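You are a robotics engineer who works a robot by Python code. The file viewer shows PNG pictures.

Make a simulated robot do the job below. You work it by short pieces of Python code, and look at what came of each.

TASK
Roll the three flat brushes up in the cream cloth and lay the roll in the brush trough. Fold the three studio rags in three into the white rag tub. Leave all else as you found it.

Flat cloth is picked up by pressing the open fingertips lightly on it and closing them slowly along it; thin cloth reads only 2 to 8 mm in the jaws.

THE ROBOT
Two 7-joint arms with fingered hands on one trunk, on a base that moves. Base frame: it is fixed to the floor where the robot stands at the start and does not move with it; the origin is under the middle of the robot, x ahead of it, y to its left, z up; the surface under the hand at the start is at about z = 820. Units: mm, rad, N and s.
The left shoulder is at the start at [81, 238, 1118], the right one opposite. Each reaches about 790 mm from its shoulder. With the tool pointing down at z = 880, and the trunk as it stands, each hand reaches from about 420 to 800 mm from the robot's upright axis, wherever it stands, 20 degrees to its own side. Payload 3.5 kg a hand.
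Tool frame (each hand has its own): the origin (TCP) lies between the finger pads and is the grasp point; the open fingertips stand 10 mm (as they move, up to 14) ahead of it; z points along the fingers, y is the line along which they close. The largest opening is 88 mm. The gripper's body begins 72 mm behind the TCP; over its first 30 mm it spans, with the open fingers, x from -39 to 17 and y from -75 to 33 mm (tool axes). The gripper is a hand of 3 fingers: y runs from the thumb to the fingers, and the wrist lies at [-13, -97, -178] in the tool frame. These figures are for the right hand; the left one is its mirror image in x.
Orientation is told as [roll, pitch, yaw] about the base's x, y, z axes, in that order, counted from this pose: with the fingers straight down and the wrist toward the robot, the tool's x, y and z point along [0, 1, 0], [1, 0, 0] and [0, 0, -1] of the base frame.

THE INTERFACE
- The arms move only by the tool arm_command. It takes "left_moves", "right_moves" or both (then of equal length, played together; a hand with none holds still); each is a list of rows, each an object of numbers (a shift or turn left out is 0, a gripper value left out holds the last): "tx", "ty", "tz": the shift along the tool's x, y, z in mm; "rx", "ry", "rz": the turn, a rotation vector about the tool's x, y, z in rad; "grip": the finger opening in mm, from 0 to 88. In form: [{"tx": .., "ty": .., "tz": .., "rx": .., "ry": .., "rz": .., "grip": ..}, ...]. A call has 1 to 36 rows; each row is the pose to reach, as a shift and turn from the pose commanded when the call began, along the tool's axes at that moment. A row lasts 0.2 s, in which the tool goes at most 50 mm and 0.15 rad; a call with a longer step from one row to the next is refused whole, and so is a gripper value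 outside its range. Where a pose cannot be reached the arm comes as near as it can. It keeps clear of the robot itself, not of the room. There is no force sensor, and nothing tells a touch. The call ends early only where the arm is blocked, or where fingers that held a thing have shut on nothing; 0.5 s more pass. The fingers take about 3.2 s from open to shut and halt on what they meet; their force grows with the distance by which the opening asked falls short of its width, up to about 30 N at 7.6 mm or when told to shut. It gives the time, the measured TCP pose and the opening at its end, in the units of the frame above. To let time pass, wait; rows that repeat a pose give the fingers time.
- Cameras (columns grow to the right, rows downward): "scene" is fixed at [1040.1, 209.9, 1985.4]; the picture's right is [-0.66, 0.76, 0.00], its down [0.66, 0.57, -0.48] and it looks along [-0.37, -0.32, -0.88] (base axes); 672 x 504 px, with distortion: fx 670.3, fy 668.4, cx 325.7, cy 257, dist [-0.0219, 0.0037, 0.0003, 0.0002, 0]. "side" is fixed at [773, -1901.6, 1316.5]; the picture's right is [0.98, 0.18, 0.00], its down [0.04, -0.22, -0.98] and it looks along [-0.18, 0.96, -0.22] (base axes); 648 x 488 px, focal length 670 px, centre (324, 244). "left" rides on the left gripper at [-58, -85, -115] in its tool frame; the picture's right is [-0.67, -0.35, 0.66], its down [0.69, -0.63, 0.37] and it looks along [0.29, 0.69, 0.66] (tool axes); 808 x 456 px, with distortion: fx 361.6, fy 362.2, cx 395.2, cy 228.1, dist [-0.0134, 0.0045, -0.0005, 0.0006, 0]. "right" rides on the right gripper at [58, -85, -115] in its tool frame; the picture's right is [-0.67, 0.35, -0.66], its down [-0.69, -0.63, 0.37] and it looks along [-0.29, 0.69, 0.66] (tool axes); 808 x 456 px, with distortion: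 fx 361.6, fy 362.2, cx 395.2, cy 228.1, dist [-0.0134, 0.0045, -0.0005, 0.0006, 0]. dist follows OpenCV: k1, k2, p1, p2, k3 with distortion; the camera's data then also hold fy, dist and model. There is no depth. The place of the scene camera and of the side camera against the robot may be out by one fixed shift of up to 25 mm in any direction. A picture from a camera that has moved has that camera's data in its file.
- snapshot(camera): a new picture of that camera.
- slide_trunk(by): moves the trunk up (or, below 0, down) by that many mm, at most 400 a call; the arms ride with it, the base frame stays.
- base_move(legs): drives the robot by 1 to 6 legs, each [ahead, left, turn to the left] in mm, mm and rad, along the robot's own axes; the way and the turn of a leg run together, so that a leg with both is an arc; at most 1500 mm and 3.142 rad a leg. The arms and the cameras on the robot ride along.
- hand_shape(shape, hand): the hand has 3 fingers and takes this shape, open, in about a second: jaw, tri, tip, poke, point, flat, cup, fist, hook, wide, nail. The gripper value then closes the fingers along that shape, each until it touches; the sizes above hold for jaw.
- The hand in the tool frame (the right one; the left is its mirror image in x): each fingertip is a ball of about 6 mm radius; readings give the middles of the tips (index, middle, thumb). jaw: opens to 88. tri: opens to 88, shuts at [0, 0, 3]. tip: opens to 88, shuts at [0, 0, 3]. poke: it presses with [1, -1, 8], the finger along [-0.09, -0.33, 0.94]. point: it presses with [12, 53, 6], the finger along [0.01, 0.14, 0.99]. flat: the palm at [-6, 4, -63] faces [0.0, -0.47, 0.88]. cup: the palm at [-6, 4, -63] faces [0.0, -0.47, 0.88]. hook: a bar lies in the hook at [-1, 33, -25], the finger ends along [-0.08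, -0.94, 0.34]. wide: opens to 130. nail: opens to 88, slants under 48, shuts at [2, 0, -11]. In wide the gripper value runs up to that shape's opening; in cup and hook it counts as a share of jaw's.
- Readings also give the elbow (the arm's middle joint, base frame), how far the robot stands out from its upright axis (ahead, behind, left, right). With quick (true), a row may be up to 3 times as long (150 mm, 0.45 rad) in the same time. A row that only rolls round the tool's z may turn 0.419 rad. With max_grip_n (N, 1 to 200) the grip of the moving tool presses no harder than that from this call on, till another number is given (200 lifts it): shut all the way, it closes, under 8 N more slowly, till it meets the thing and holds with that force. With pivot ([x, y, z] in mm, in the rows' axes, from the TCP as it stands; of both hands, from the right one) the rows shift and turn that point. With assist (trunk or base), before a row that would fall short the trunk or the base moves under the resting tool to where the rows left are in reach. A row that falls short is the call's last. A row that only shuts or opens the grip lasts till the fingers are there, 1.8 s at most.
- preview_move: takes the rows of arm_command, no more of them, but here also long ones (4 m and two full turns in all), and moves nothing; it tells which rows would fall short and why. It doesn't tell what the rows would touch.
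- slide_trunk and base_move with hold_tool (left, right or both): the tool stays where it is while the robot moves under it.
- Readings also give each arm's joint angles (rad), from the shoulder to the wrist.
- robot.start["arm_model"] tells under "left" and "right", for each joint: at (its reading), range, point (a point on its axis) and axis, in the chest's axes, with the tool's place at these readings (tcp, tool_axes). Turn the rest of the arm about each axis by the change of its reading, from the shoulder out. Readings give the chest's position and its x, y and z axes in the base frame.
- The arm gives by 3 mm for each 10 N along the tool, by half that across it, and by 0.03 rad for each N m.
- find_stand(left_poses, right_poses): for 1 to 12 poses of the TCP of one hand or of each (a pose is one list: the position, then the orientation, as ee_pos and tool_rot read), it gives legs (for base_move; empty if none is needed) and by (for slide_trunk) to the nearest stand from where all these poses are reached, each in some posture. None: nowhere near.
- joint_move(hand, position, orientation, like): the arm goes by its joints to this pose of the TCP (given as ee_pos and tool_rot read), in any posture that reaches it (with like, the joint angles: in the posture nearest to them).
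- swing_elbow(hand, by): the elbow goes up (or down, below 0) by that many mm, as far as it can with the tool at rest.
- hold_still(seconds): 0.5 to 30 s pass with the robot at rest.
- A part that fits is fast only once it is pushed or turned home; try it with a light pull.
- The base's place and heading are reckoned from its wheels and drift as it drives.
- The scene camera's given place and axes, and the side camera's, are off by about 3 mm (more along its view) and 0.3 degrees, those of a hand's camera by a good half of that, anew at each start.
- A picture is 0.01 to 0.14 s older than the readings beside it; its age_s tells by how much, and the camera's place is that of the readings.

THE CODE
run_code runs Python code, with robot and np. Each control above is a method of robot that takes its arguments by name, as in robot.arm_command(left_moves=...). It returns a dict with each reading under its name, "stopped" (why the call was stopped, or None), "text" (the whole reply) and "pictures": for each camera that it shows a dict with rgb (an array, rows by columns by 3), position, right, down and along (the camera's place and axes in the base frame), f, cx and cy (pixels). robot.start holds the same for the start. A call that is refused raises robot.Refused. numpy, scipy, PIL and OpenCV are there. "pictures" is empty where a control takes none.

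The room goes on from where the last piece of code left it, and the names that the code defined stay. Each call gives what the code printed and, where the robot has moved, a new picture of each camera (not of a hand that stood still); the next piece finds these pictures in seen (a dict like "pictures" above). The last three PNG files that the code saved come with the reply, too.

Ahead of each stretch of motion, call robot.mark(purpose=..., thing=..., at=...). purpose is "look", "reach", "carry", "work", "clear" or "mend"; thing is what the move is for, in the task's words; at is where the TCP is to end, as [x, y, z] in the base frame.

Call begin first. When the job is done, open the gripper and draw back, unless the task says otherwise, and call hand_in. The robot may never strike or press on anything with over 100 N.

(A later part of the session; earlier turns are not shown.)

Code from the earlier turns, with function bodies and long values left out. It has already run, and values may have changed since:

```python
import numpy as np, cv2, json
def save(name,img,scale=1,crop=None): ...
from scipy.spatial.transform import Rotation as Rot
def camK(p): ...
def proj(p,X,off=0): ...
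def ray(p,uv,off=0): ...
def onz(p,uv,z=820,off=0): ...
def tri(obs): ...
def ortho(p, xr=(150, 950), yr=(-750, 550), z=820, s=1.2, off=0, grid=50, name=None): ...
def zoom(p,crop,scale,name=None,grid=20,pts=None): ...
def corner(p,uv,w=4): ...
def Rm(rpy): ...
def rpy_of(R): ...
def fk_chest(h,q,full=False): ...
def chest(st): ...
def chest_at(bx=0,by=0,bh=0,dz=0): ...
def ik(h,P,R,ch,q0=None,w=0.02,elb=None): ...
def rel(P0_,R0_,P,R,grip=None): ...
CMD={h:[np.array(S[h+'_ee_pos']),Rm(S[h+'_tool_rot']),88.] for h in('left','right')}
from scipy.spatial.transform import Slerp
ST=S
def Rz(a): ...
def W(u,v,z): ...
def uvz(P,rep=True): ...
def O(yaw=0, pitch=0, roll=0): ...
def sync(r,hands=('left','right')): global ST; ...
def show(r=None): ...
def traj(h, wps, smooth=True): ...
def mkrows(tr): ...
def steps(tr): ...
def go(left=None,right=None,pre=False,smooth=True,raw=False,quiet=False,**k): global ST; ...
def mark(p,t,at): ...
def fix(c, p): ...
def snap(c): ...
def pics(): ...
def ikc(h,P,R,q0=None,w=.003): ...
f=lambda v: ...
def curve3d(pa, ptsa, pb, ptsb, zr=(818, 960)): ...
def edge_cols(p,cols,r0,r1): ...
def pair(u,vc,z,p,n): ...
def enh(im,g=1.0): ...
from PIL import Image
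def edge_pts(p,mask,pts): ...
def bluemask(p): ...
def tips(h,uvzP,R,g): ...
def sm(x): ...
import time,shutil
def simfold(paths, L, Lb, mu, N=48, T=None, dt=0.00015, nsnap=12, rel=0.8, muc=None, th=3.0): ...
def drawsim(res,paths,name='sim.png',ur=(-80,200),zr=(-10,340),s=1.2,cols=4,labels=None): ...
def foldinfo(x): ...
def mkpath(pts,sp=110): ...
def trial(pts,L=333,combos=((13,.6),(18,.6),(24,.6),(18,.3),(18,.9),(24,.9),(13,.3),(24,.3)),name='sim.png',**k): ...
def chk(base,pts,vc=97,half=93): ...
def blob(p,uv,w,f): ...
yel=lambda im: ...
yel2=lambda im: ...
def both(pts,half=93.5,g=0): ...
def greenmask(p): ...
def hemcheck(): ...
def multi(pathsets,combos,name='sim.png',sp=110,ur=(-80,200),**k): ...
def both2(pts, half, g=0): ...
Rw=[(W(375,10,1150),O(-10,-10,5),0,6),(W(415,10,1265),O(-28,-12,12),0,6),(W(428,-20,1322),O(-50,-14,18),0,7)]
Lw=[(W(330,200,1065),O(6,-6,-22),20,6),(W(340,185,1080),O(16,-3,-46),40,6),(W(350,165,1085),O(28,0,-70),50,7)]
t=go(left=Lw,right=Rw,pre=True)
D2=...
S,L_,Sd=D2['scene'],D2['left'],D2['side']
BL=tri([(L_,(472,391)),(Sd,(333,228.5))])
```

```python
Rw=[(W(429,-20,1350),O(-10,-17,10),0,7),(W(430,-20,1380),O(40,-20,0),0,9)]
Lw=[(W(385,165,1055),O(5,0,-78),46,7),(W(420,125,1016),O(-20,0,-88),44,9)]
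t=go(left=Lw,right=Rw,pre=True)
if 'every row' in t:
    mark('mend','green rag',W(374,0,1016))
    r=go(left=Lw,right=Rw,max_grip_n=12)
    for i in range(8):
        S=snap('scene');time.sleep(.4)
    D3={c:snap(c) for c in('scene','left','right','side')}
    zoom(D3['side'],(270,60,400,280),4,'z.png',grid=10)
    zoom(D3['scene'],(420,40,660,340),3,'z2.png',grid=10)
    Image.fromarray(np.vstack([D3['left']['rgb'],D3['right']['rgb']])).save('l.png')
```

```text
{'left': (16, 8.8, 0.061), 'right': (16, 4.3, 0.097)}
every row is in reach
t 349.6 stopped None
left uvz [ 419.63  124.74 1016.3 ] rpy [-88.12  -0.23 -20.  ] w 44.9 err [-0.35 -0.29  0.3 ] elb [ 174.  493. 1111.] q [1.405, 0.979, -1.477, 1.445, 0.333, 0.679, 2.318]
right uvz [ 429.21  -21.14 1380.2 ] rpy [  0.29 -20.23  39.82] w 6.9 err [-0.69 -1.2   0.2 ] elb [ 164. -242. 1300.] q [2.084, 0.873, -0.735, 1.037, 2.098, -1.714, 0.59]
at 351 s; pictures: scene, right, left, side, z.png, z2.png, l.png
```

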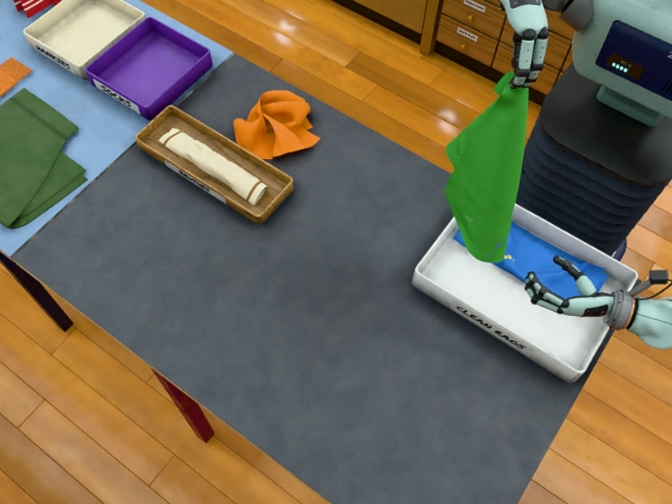

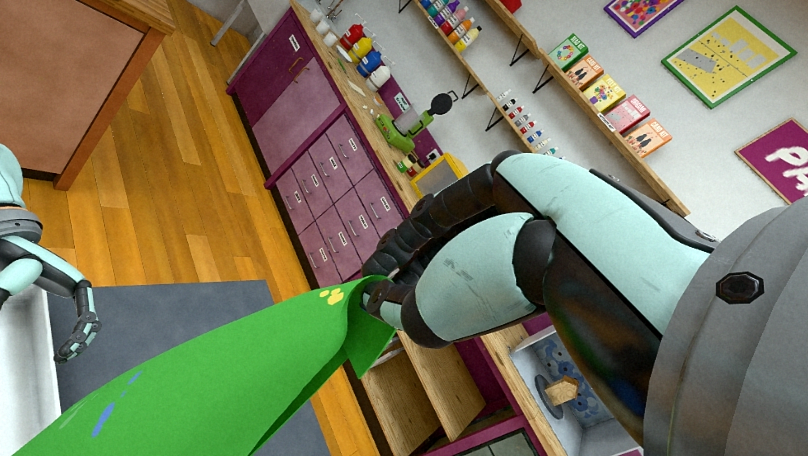

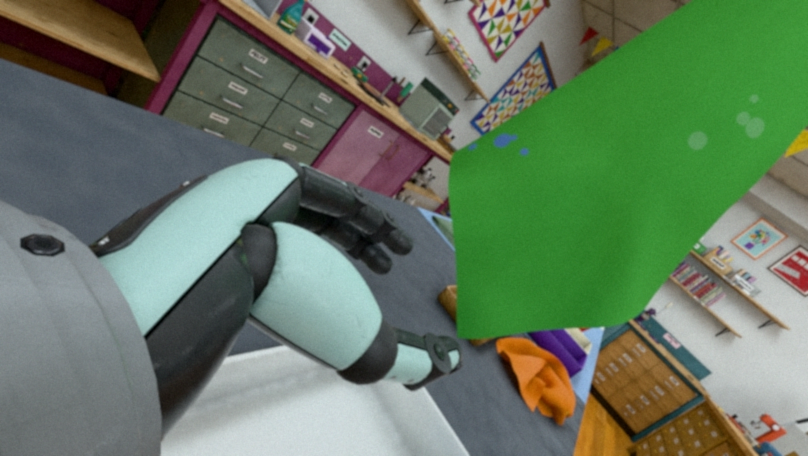

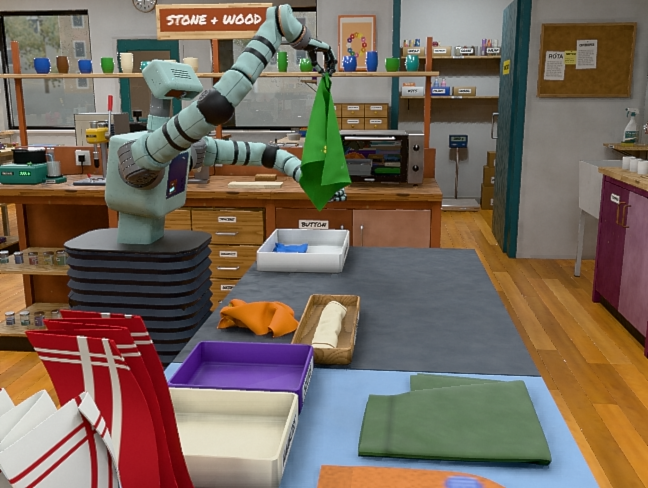

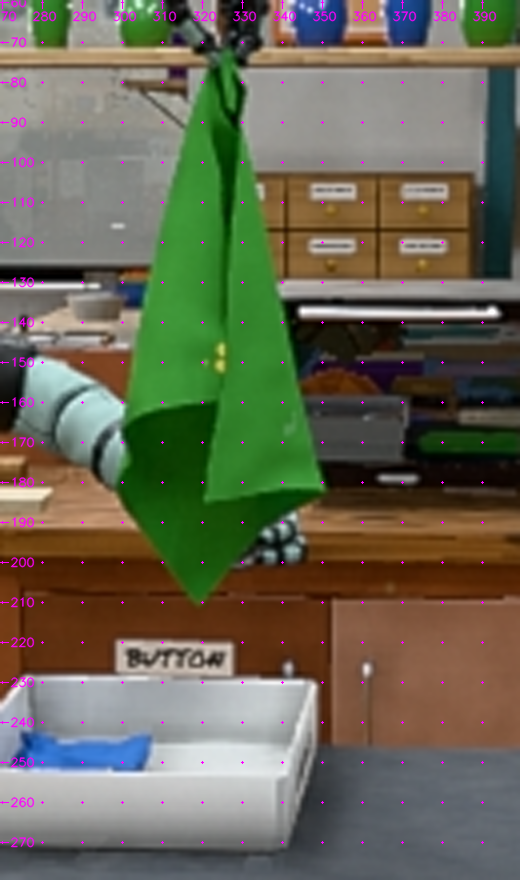

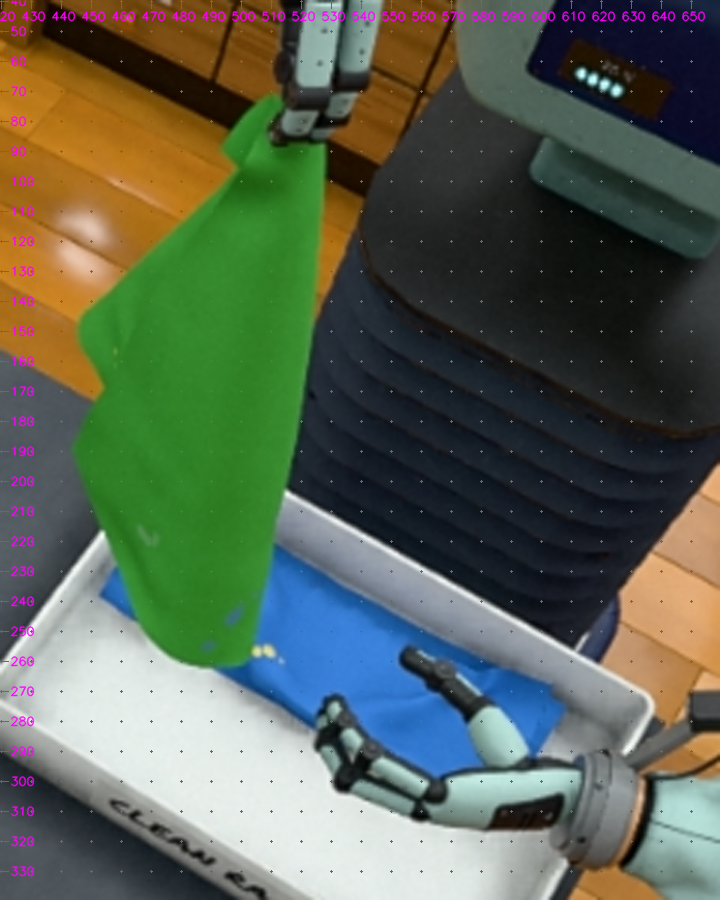

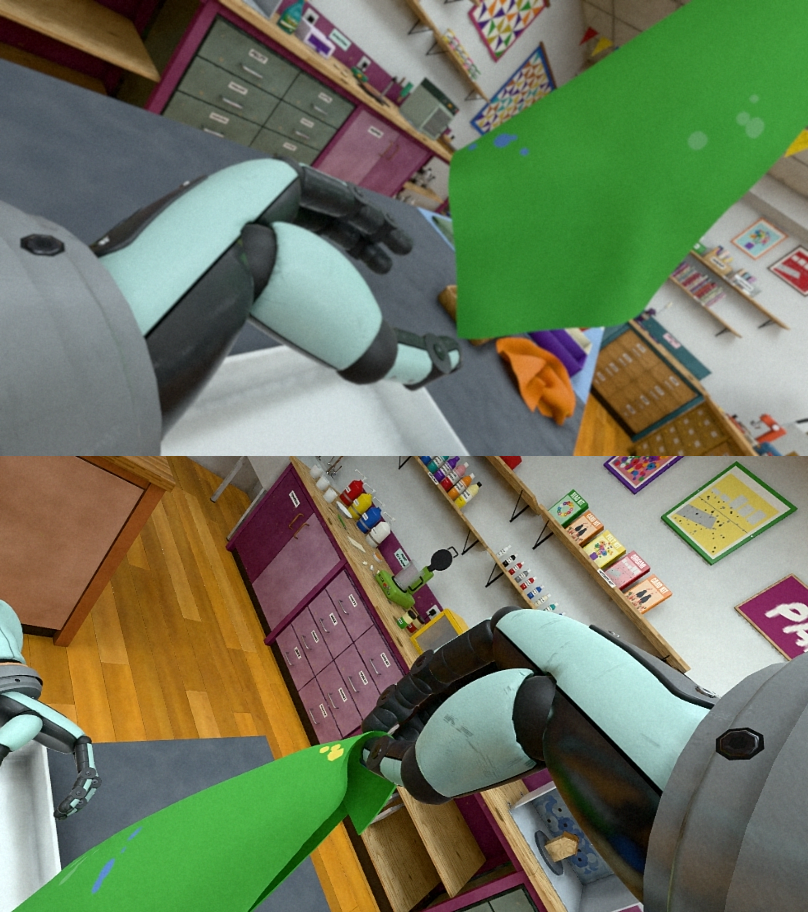

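```python
S,L_,Sd=D3['scene'],D3['left'],D3['side']
BL=tri([(L_,(457.5,339)),(Sd,(319,210.6))]);print('BL',BL);BL=BL[0]
ml=greenmask(L_)
hp=[(np.where(ml[y,440:])[0].min()+439.5,y) for y in (325,305,285,260,230,200,170)]
print('hem',curve3d(L_,hp,Sd,[(319,210.6),(330,199),(341,189),(350.5,182)],(960,1120)))
lp=[(x,np.where(ml[250:345,x])[0].max()+250.5) for x in (470,490,520,550,580,610)]
print('left edge',curve3d(L_,lp,Sd,[(319,210.6),(309,197),(300,184),(299.5,176)],(960,1120)))
print('blue',tri([(L_,(503,141)),(S,(497.5,245))]))
zoom(Sd,(290,150,360,220),12,'z.png',grid=10);
```

```text
BL (array([405.25,  36.35, 983.84]), [0.6246894143013079, 0.6246894143012267])
hem [[ 412.05   43.67  991.5     0.05]
 [ 420.55   44.47 1000.5     0.03]
 [ 429.13   46.81 1009.5     0.01]
 [ 439.78   51.02 1020.5     0.08]
 [ 453.4    57.57 1032.      0.08]
 [ 466.49   61.02 1044.      0.05]
 [ 482.08   57.41 1056.      0.19]]
left edge [[ 401.68   31.7   989.      0.05]
 [ 394.58   30.35  999.5     0.03]
 [ 386.21   21.53 1014.      0.09]
 [ 377.42   12.63 1028.      0.07]
 [ 368.03   10.04 1042.      0.16]
 [ 358.76   13.43 1055.      0.04]]
blue (array([ 473.05,   45.65, 1090.84]), [1.2482048955360627, 1.248204895535963])
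at 351 s; pictures: z.png
```

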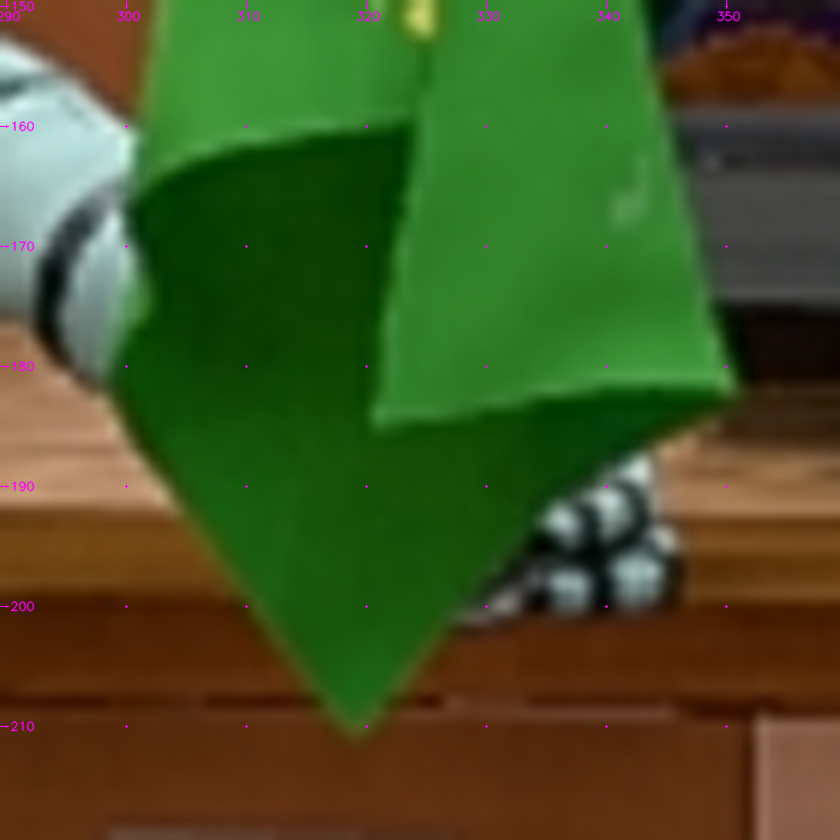

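```python
Rl=O(-38,0,-90)
Lw=[(W(438,80,1001),O(-32,0,-89),54,4),(W(420,46,1002),Rl,54,3),(W(410,37,1013),Rl,50,3)]
t=go(left=Lw,pre=True)
if 'every row' in t:
    mark('mend','green rag',W(410,37,1013))
    r=go(left=Lw,max_grip_n=10)
    D4={c:snap(c) for c in('scene','left','right','side')}
    zoom(D4['side'],(290,150,370,220),12,'z.png',grid=10)
    zoom(D4['left'],(300,180,620,440),3,'z2.png')
    BL2=None
```

```text
{'left': (10, 15.4, 0.053)}
every row is in reach
t 354.0 stopped None
left uvz [ 409.61   37.06 1012.9 ] rpy [-90.01   0.17 -37.99] w 49.7 err [-0.39  0.03 -0.1 ] elb [ 217.  392. 1103.] q [1.531, 0.63, -1.593, 1.037, 0.108, 1.084, 2.388]
right uvz [ 429.58  -21.57 1379.9 ] rpy [  0.29 -20.11  39.7 ] w 6.9 err [-0.29 -1.6  -0.1 ] elb [ 164. -242. 1300.] q [2.086, 0.873, -0.735, 1.038, 2.098, -1.714, 0.592]
at 354 s; pictures: scene, left, side, z.png, z2.png
```

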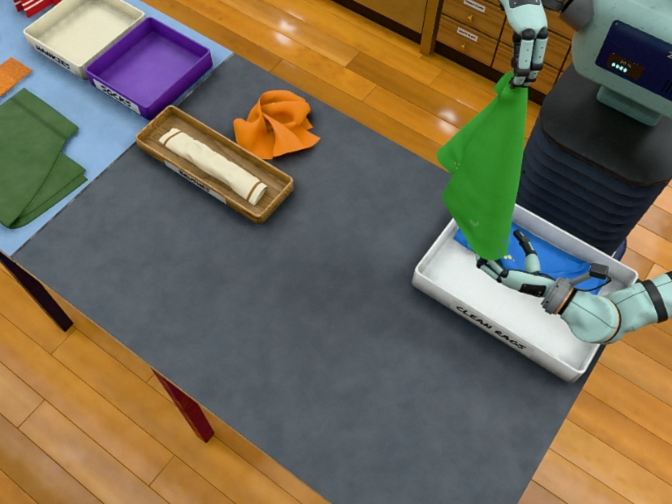

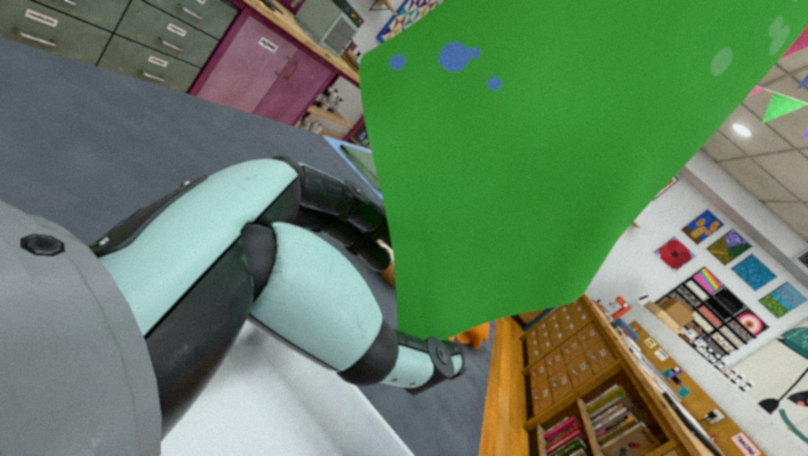

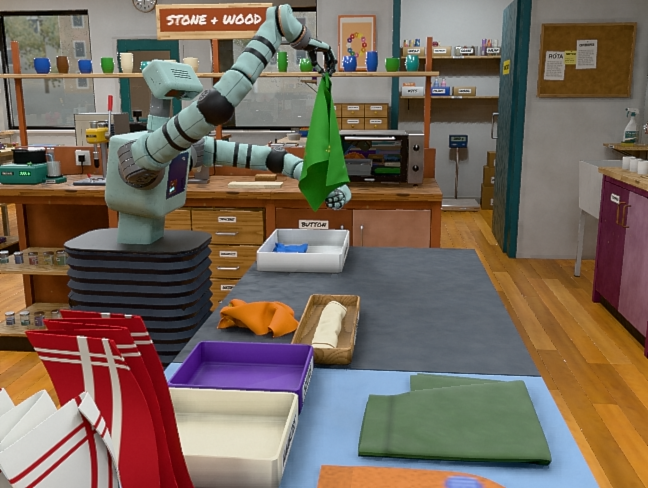

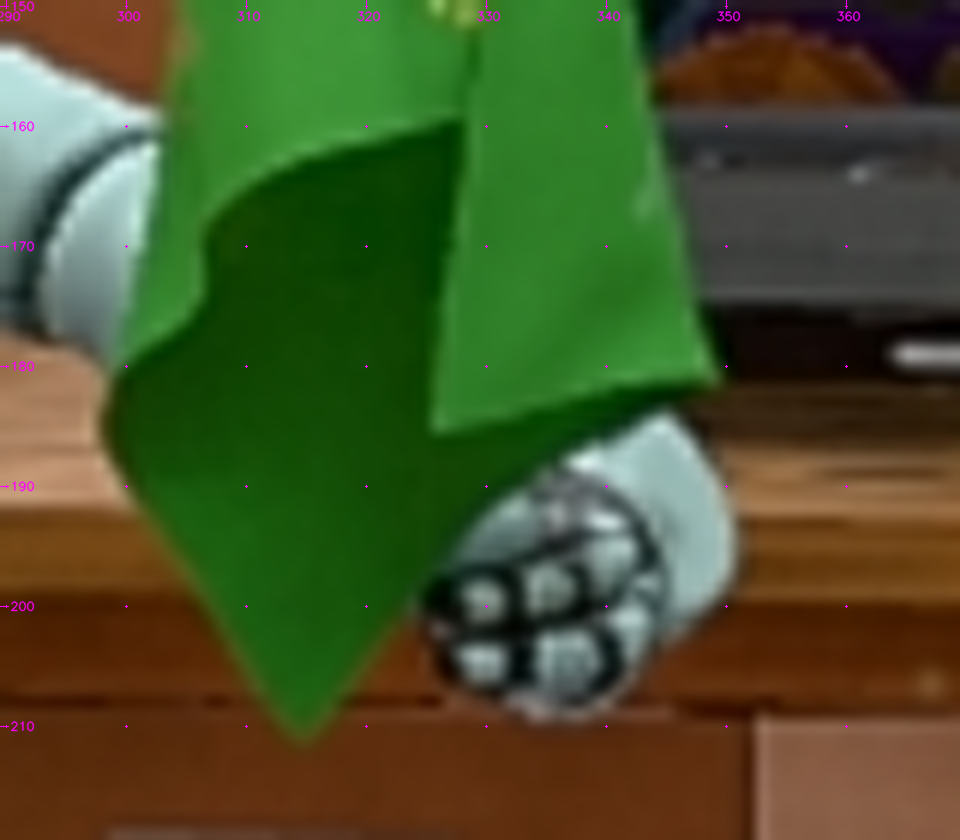

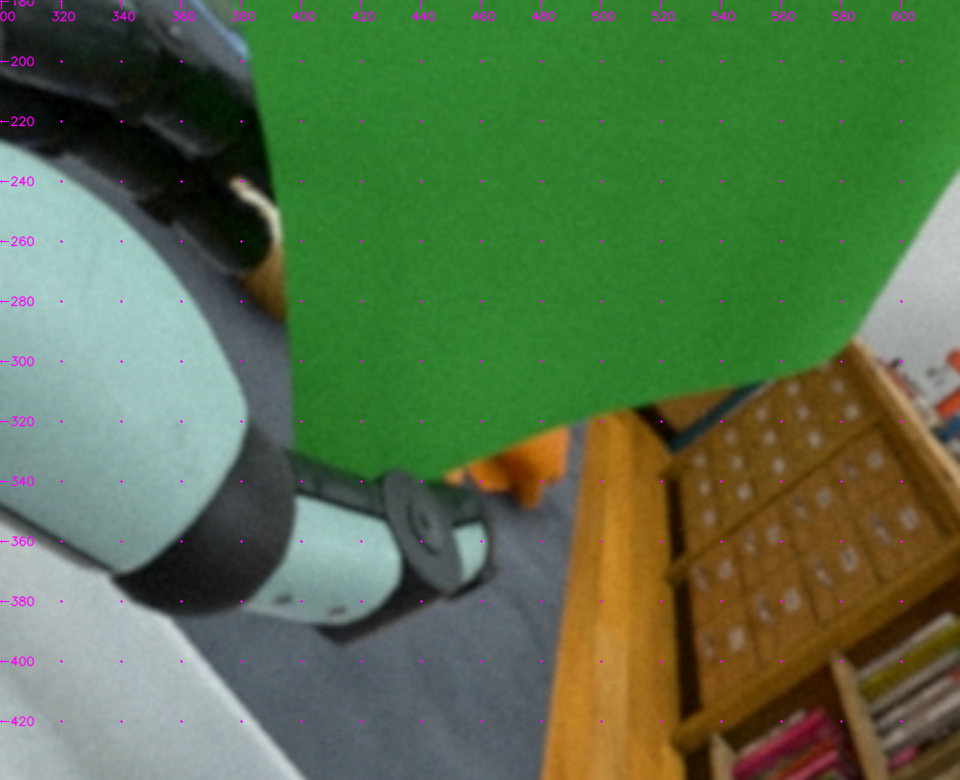

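```python
def sidetip():
    Sd=snap('side');m=greenmask(Sd)[150:225,280:370];ys,xs=np.where(m);y=ys.max();return Sd,(xs[ys>=y-1].mean()+280,y+150.8)
for i in range(8):
    Sd,tp=sidetip();print(tp);time.sleep(.4)
L_=snap('left');ml=greenmask(L_)
hp=np.array([(np.where(ml[y,370:])[0].min()+369.5,y) for y in range(285,325,4)])
lp=np.array([(x,np.where(ml[250:360,x])[0].max()+250.5) for x in range(452,490,4)])
a=np.polyfit(hp[:,1],hp[:,0],1);b=np.polyfit(lp[:,0],lp[:,1],1)
y=(b[0]*a[1]+b[1])/(1-a[0]*b[0]);c=(a[0]*y+a[1],y);print(c)
BL=tri([(L_,c),(Sd,tp)]);print(BL)
zoom(L_,(300,180,620,440),3,'z2.png',pts=[c]);zoom(Sd,(290,150,370,220),12,'z.png',grid=10);
```

```text
(np.float64(315.0), np.float64(209.8))
(np.float64(315.0), np.float64(209.8))
(np.float64(315.0), np.float64(209.8))
(np.float64(315.0), np.float64(209.8))
(np.float64(315.0), np.float64(209.8))
(np.float64(315.0), np.float64(209.8))
(np.float64(315.0), np.float64(209.8))
(np.float64(315.0), np.float64(209.8))
(np.float64(398.57365126314284), np.float64(357.79386560239806))
(array([393.37,  32.68, 986.56]), [0.46941048444864214, 0.46941048444888855])
at 354 s; pictures: z2.png, z.png
```

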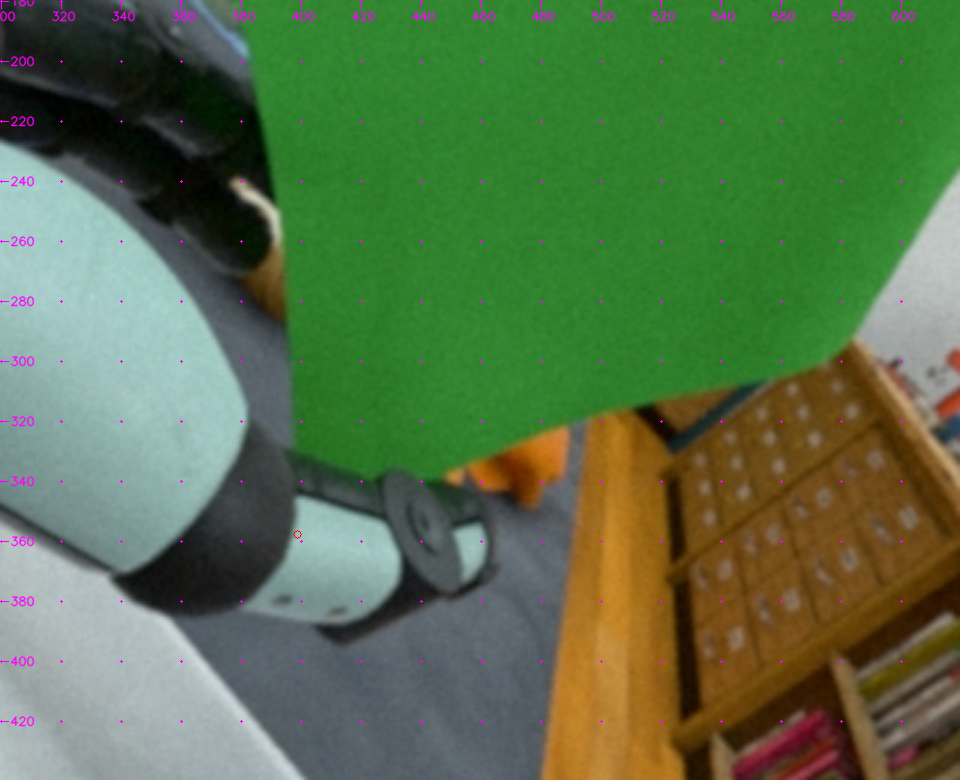

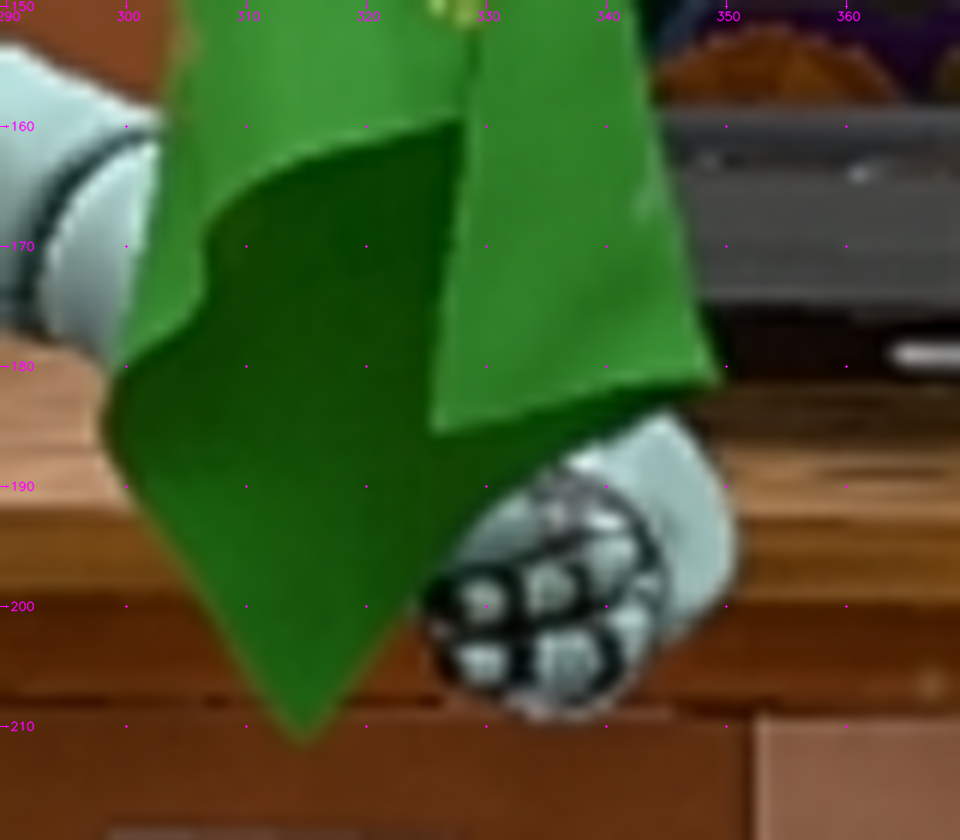

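```python
Lw=[(W(399,33,1012),Rl,34,3),(W(398,32,1012),Rl,0,7),(None,None,0,2)]
r=go(left=Lw,max_grip_n=11)
D5={c:snap(c) for c in('scene','left','right','side')}
zoom(D5['side'],(290,150,370,220),12,'z.png',grid=10)
zoom(D5['left'],(300,180,620,440),3,'z2.png');print(ST['left_fingertips'])
```

```text
t 359.8 stopped None
left uvz [ 397.89   32.31 1012.  ] rpy [-90.01   0.17 -37.99] w 4.6 err [-0.14  0.3   0.  ] elb [ 215.  399. 1104.] q [1.524, 0.654, -1.583, 1.117, 0.131, 1.021, 2.382]
right uvz [ 429.58  -21.57 1379.9 ] rpy [  0.29 -20.11  39.7 ] w 6.9 err [-0.29 -1.6  -0.1 ] elb [ 164. -242. 1300.] q [2.084, 0.873, -0.735, 1.038, 2.098, -1.714, 0.592]
[[-5.6, 5.7, 2.4], [10.0, 6.3, 1.7], [-0.1, -3.1, 1.0]]
at 361 s; pictures: scene, left, side, z.png, z2.png
```

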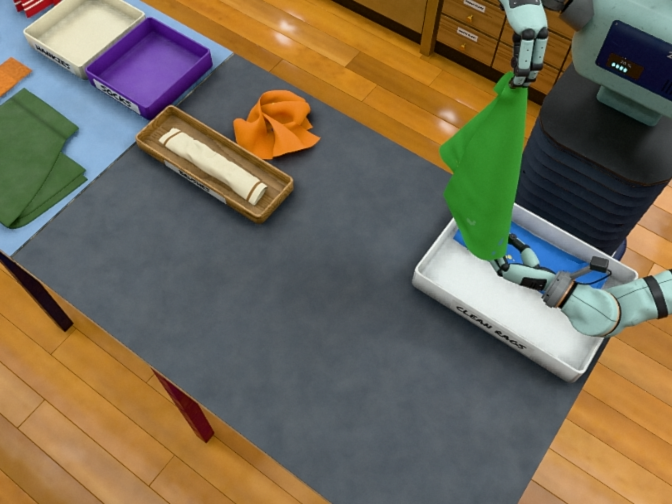

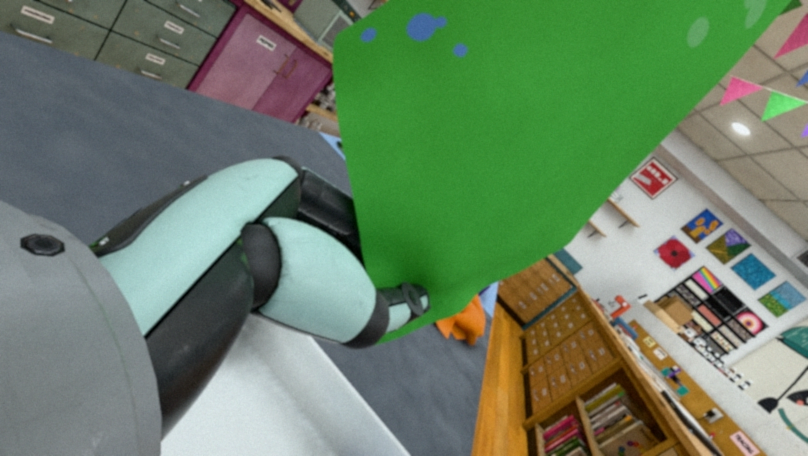

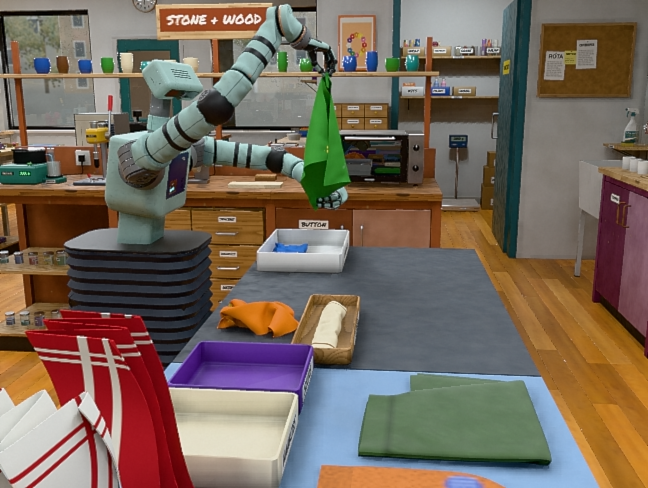

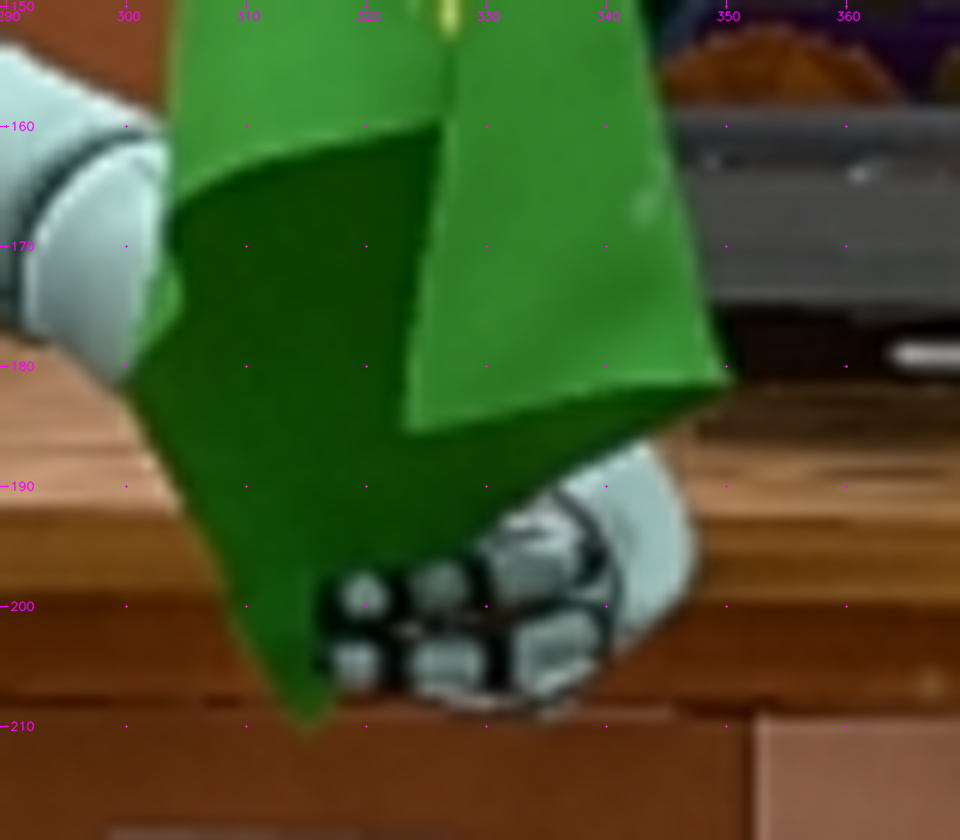

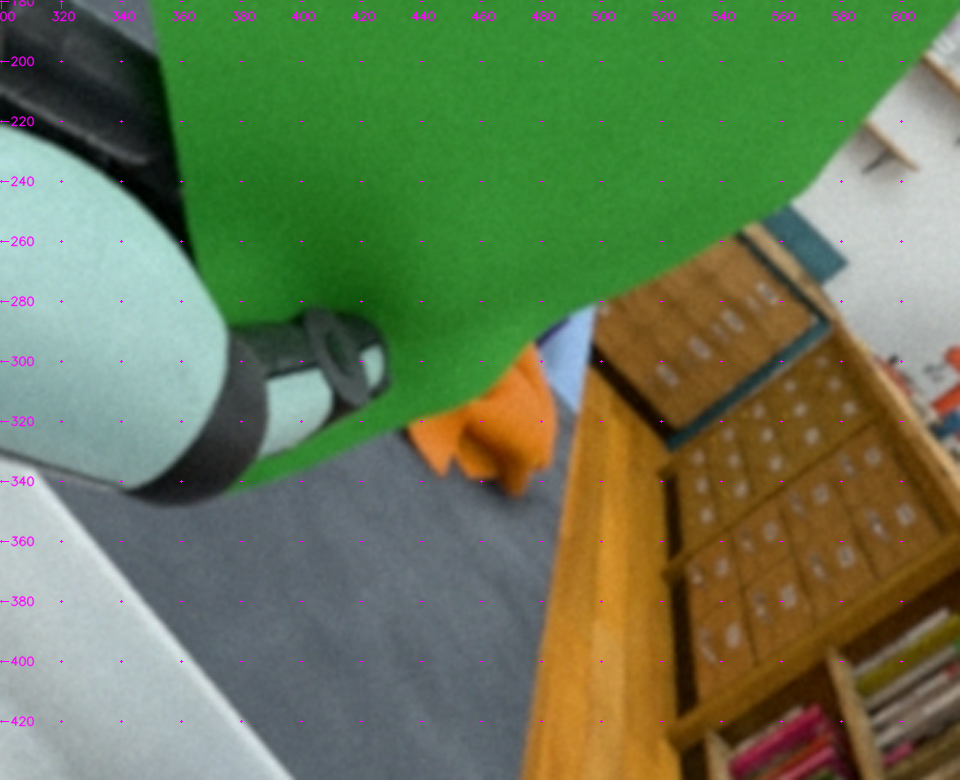

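```python
def slerp(Ra,Rb,x): return Slerp([0,1],Rot.from_matrix(np.array([Ra,Rb])))(x).as_matrix()
n=24;L0=uvz(CMD['left'][0]);R0p=uvz(CMD['right'][0]);d0=R0p-L0;r0=np.linalg.norm(d0);d1=np.array([-128,-331,0.]);e0=d0/r0;e1=d1/np.linalg.norm(d1);om=np.arccos(e0@e1)
Ll=[];Rl_=[]
for i in range(1,n+1):
    x=sm(i/n);e=(np.sin((1-x)*om)*e0+np.sin(x*om)*e1)/np.sin(om);rad=r0+(354-r0)*sm(i/7)
    Lp=L0+(np.array([495,-66,1128])-L0)*np.array([x,sm((i-4)/(n-4)),sm(i/18)])
    Ll.append((W(*Lp),slerp(CMD['left'][1],O(-15,5,-62),x),0));Rl_.append((W(*(Lp+e*rad)),slerp(CMD['right'][1],O(5,-12,25),x),0))
print(np.array([np.r_[uvz(a[0]),uvz(b[0])] for a,b in zip(Ll,Rl_)]).round()[1::3])
t=go(left=Ll,right=Rl_,raw=True,pre=True)
if 'every row' in t:
    mark('mend','green rag',W(495,-66,1128))
    r=go(left=Ll,right=Rl_,raw=True,max_grip_n=11)
    if r['stopped']: sync(r)
    for i in range(6):
        S=snap('scene');time.sleep(.4)
    D6={c:snap(c) for c in('scene','left','right','side')}
    zoom(D6['side'],(240,120,400,300),5,'z.png',grid=10)
    zoom(D6['scene'],(260,40,540,320),3,'z2.png',grid=20)
```

```text
[[ 400.   32. 1016.  428.  -29. 1379.]
 [ 409.   31. 1034.  417.  -72. 1376.]
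 [ 423.   22. 1060.  402. -146. 1372.]
 [ 440.    4. 1089.  386. -231. 1347.]
 [ 459.  -17. 1113.  373. -307. 1298.]
 [ 475.  -38. 1127.  366. -359. 1232.]
 [ 488.  -56. 1128.  366. -386. 1166.]
 [ 495.  -65. 1128.  367. -396. 1131.]]
{'left': (24, 12.9, 0.039), 'right': (24, 30.9, 0.041)}
every row is in reach
t 366.5 stopped None
left uvz [ 494.73  -66.36 1128.2 ] rpy [-61.88   4.98 -14.9 ] w 4.6 err [-0.24 -0.38  0.2 ] elb [ 203.  266. 1254.] q [2.152, 0.358, -2.155, 0.799, 0.297, 0.635, 3.028]
right uvz [ 367.58 -396.15 1127.5 ] rpy [ 24.98 -12.09   5.1 ] w 4.4 err [ 0.25  0.04 -0.5 ] elb [ -32. -439. 1203.] q [0.81, 1.785, -0.478, 1.354, 2.665, -1.162, 0.119]
at 367 s; pictures: scene, right, left, side, z.png, z2.png
```

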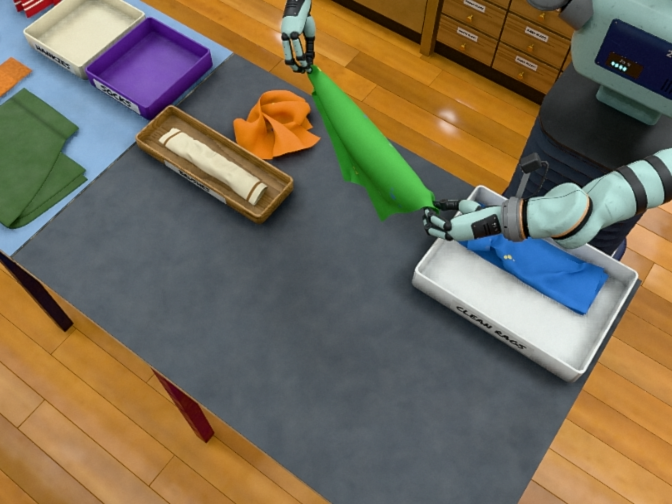

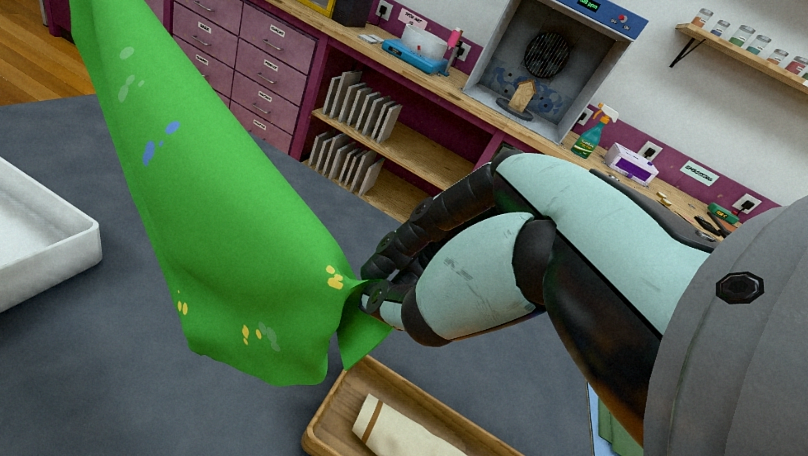

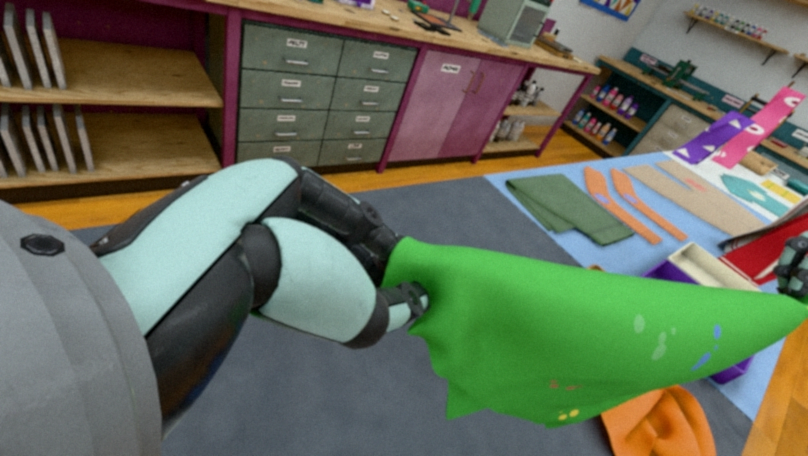

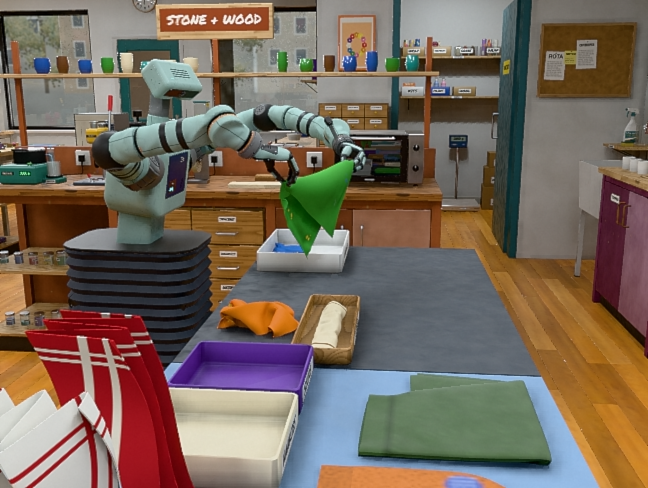

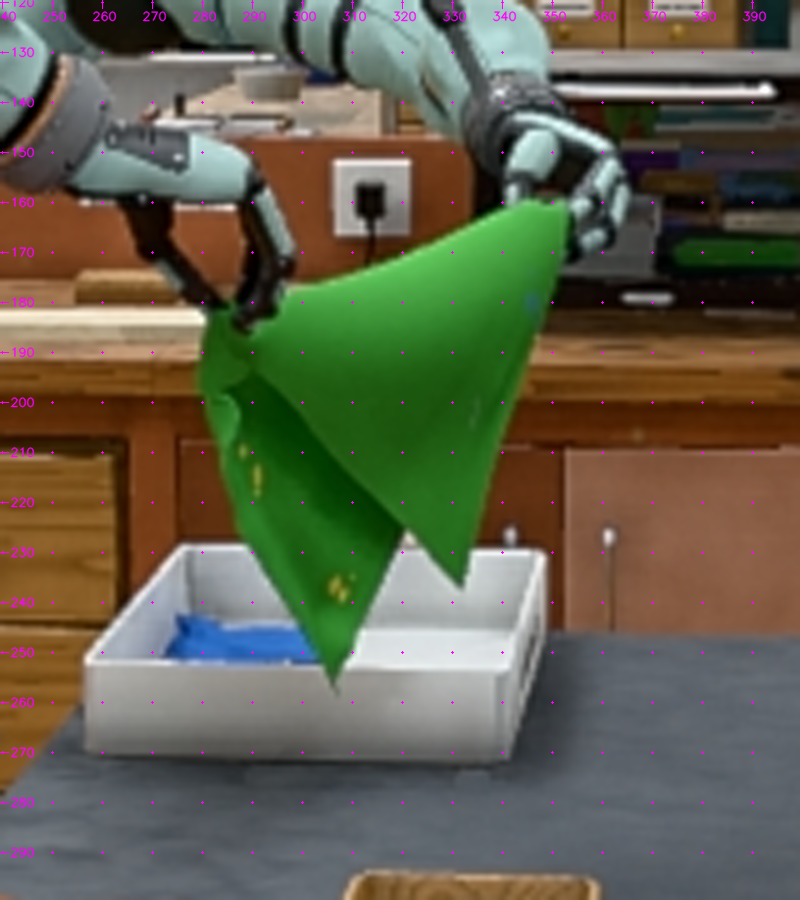

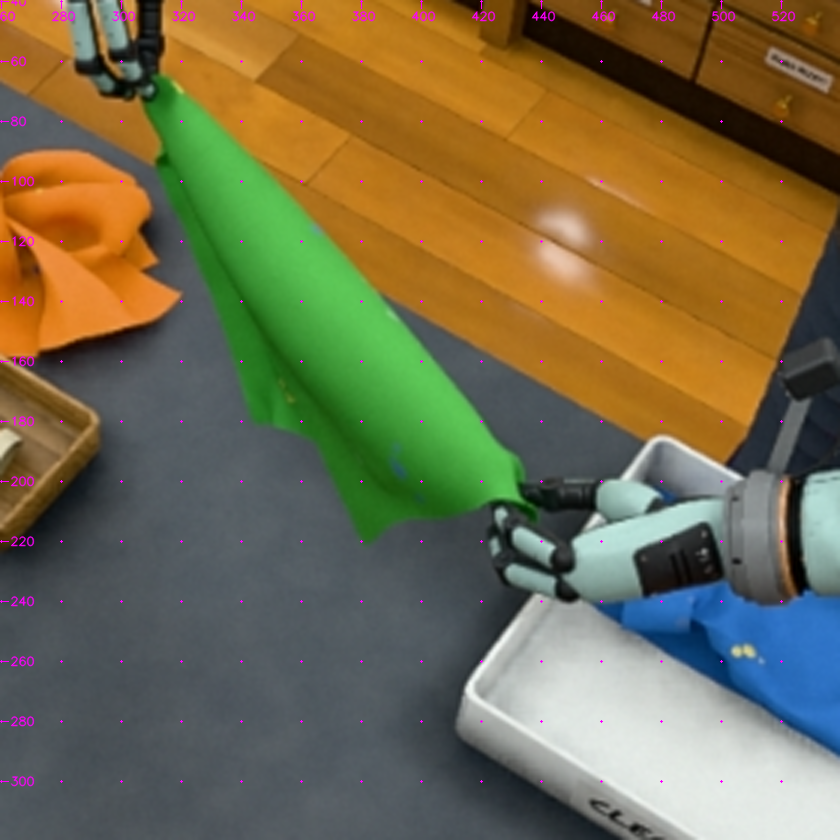

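```python
S,Sd=D6['scene'],D6['side']
print('BR',tri([(S,(381.5,221.5)),(Sd,(332,237.8)),(D6['left'],(446,420))]))
print('TL',tri([(S,(343.5,180)),(Sd,(306.5,258.5))]))
Lw=[(W(485,-60,1050),O(-14,4,-58),0,4),(W(440,-38,1015),O(-12,2,-52),0,4),(W(392,-12,985),O(-10,0,-45),0,5)]
Rw=[(W(360,-388,1060),O(5,-12,25),0,4),(W(322,-362,985),O(5,-10,22),0,4),(W(290,-315,880),O(5,-5,15),0,5)]
for a,b in zip(Lw,Rw): print(np.linalg.norm(a[0]-b[0]))
t=go(left=Lw,right=Rw,pre=True)
print(ikc('right',Rw[-1][0],Rw[-1][1]),ikc('left',Lw[-1][0],Lw[-1][1]))
```

```text
BR (array([ 461.96, -165.86,  944.66]), [1.4374880819599882, 0.5990916196482948, 1.8122890847711852])
TL (array([ 407.44, -289.71,  915.4 ]), [1.0520680101715782, 1.052068010171548])
351.1538124526061
346.12136599753563
336.50854372511856
{'left': (13, 23.9, 0.029), 'right': (13, 25.0, 0.03)}
every row is in reach
(array([ 0.39,  1.82, -0.72,  1.97,  1.73, -0.29,  0.41]), 0.0, array([ -54., -446., 1187.])) (array([ 2.11,  0.62, -2.06,  1.66,  0.37, -0.23,  2.97]), 0.0, array([ 204.,  345., 1264.]))
at 367 s; pictures: scene, side
```

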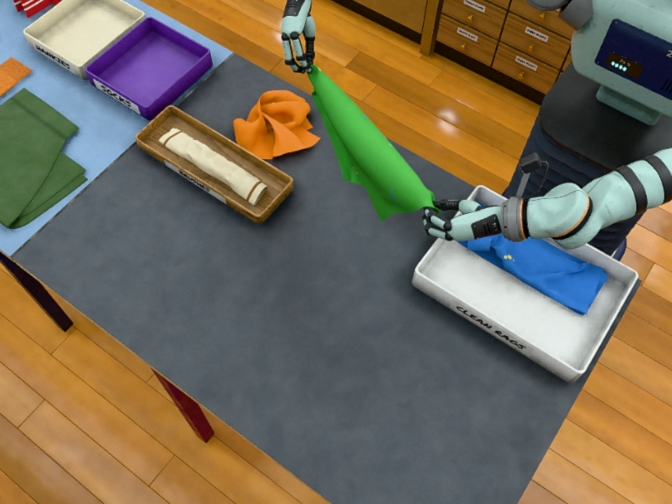

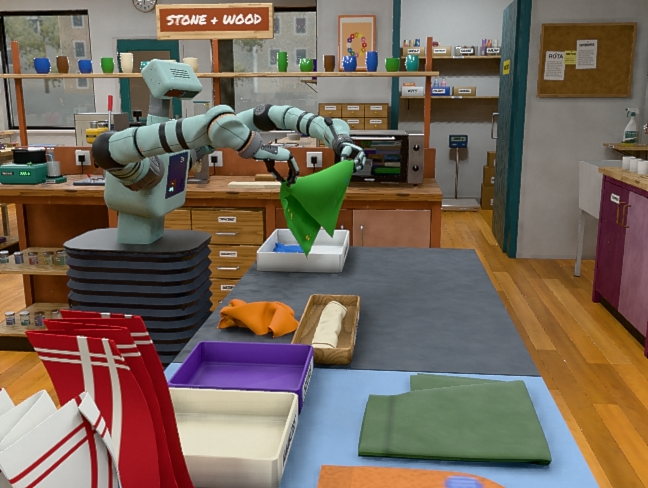

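```python
Lw=[(W(498,-68,1013),O(-15,4,-58),0,5),(W(440,-68,994),O(-13,2,-53),0,3),(W(382,-62,965),O(-10,0,-46),0,4)]
Rw=[(W(372,-395,1020),O(5,-12,25),0,5),(W(318,-392,997),O(5,-10,24),0,3),(W(272,-362,930),O(5,-8,20),0,4)]
for a,b in zip(Lw,Rw): print(np.linalg.norm(a[0]-b[0]))
t=go(left=Lw,right=Rw,pre=True)
if 'every row' in t:
    mark('mend','green rag',W(382,-62,965))
    r=go(left=Lw,right=Rw,max_grip_n=11)
    if r['stopped']: sync(r)
    D7={c:snap(c) for c in('scene','left','right','side')}
    zoom(D7['side'],(220,160,380,310),6,'z.png',grid=10)
    zoom(D7['scene'],(280,60,520,300),4,'z2.png',grid=10)
```

```text
350.5053494598905
346.2210276687423
321.4420632089086
{'left': (12, 31.9, 0.034), 'right': (12, 29.0, 0.02)}
every row is in reach
t 370.7 stopped None
left uvz [381.12 -61.74 964.3 ] rpy [-45.89  -0.17 -10.03] w 4.6 err [-0.9   0.19 -0.7 ] elb [ 219.  331. 1214.] q [1.948, 0.543, -1.848, 1.602, 0.695, -0.405, 2.618]
right uvz [ 272.08 -361.71  929.3 ] rpy [20.28 -7.68  5.1 ] w 4.4 err [ 0.05  0.3  -0.7 ] elb [-117. -451. 1166.] q [-0.59, 1.663, 0.442, 1.84, 2.32, -0.578, -0.084]
at 371 s; pictures: scene, right, left, side, z.png, z2.png
```

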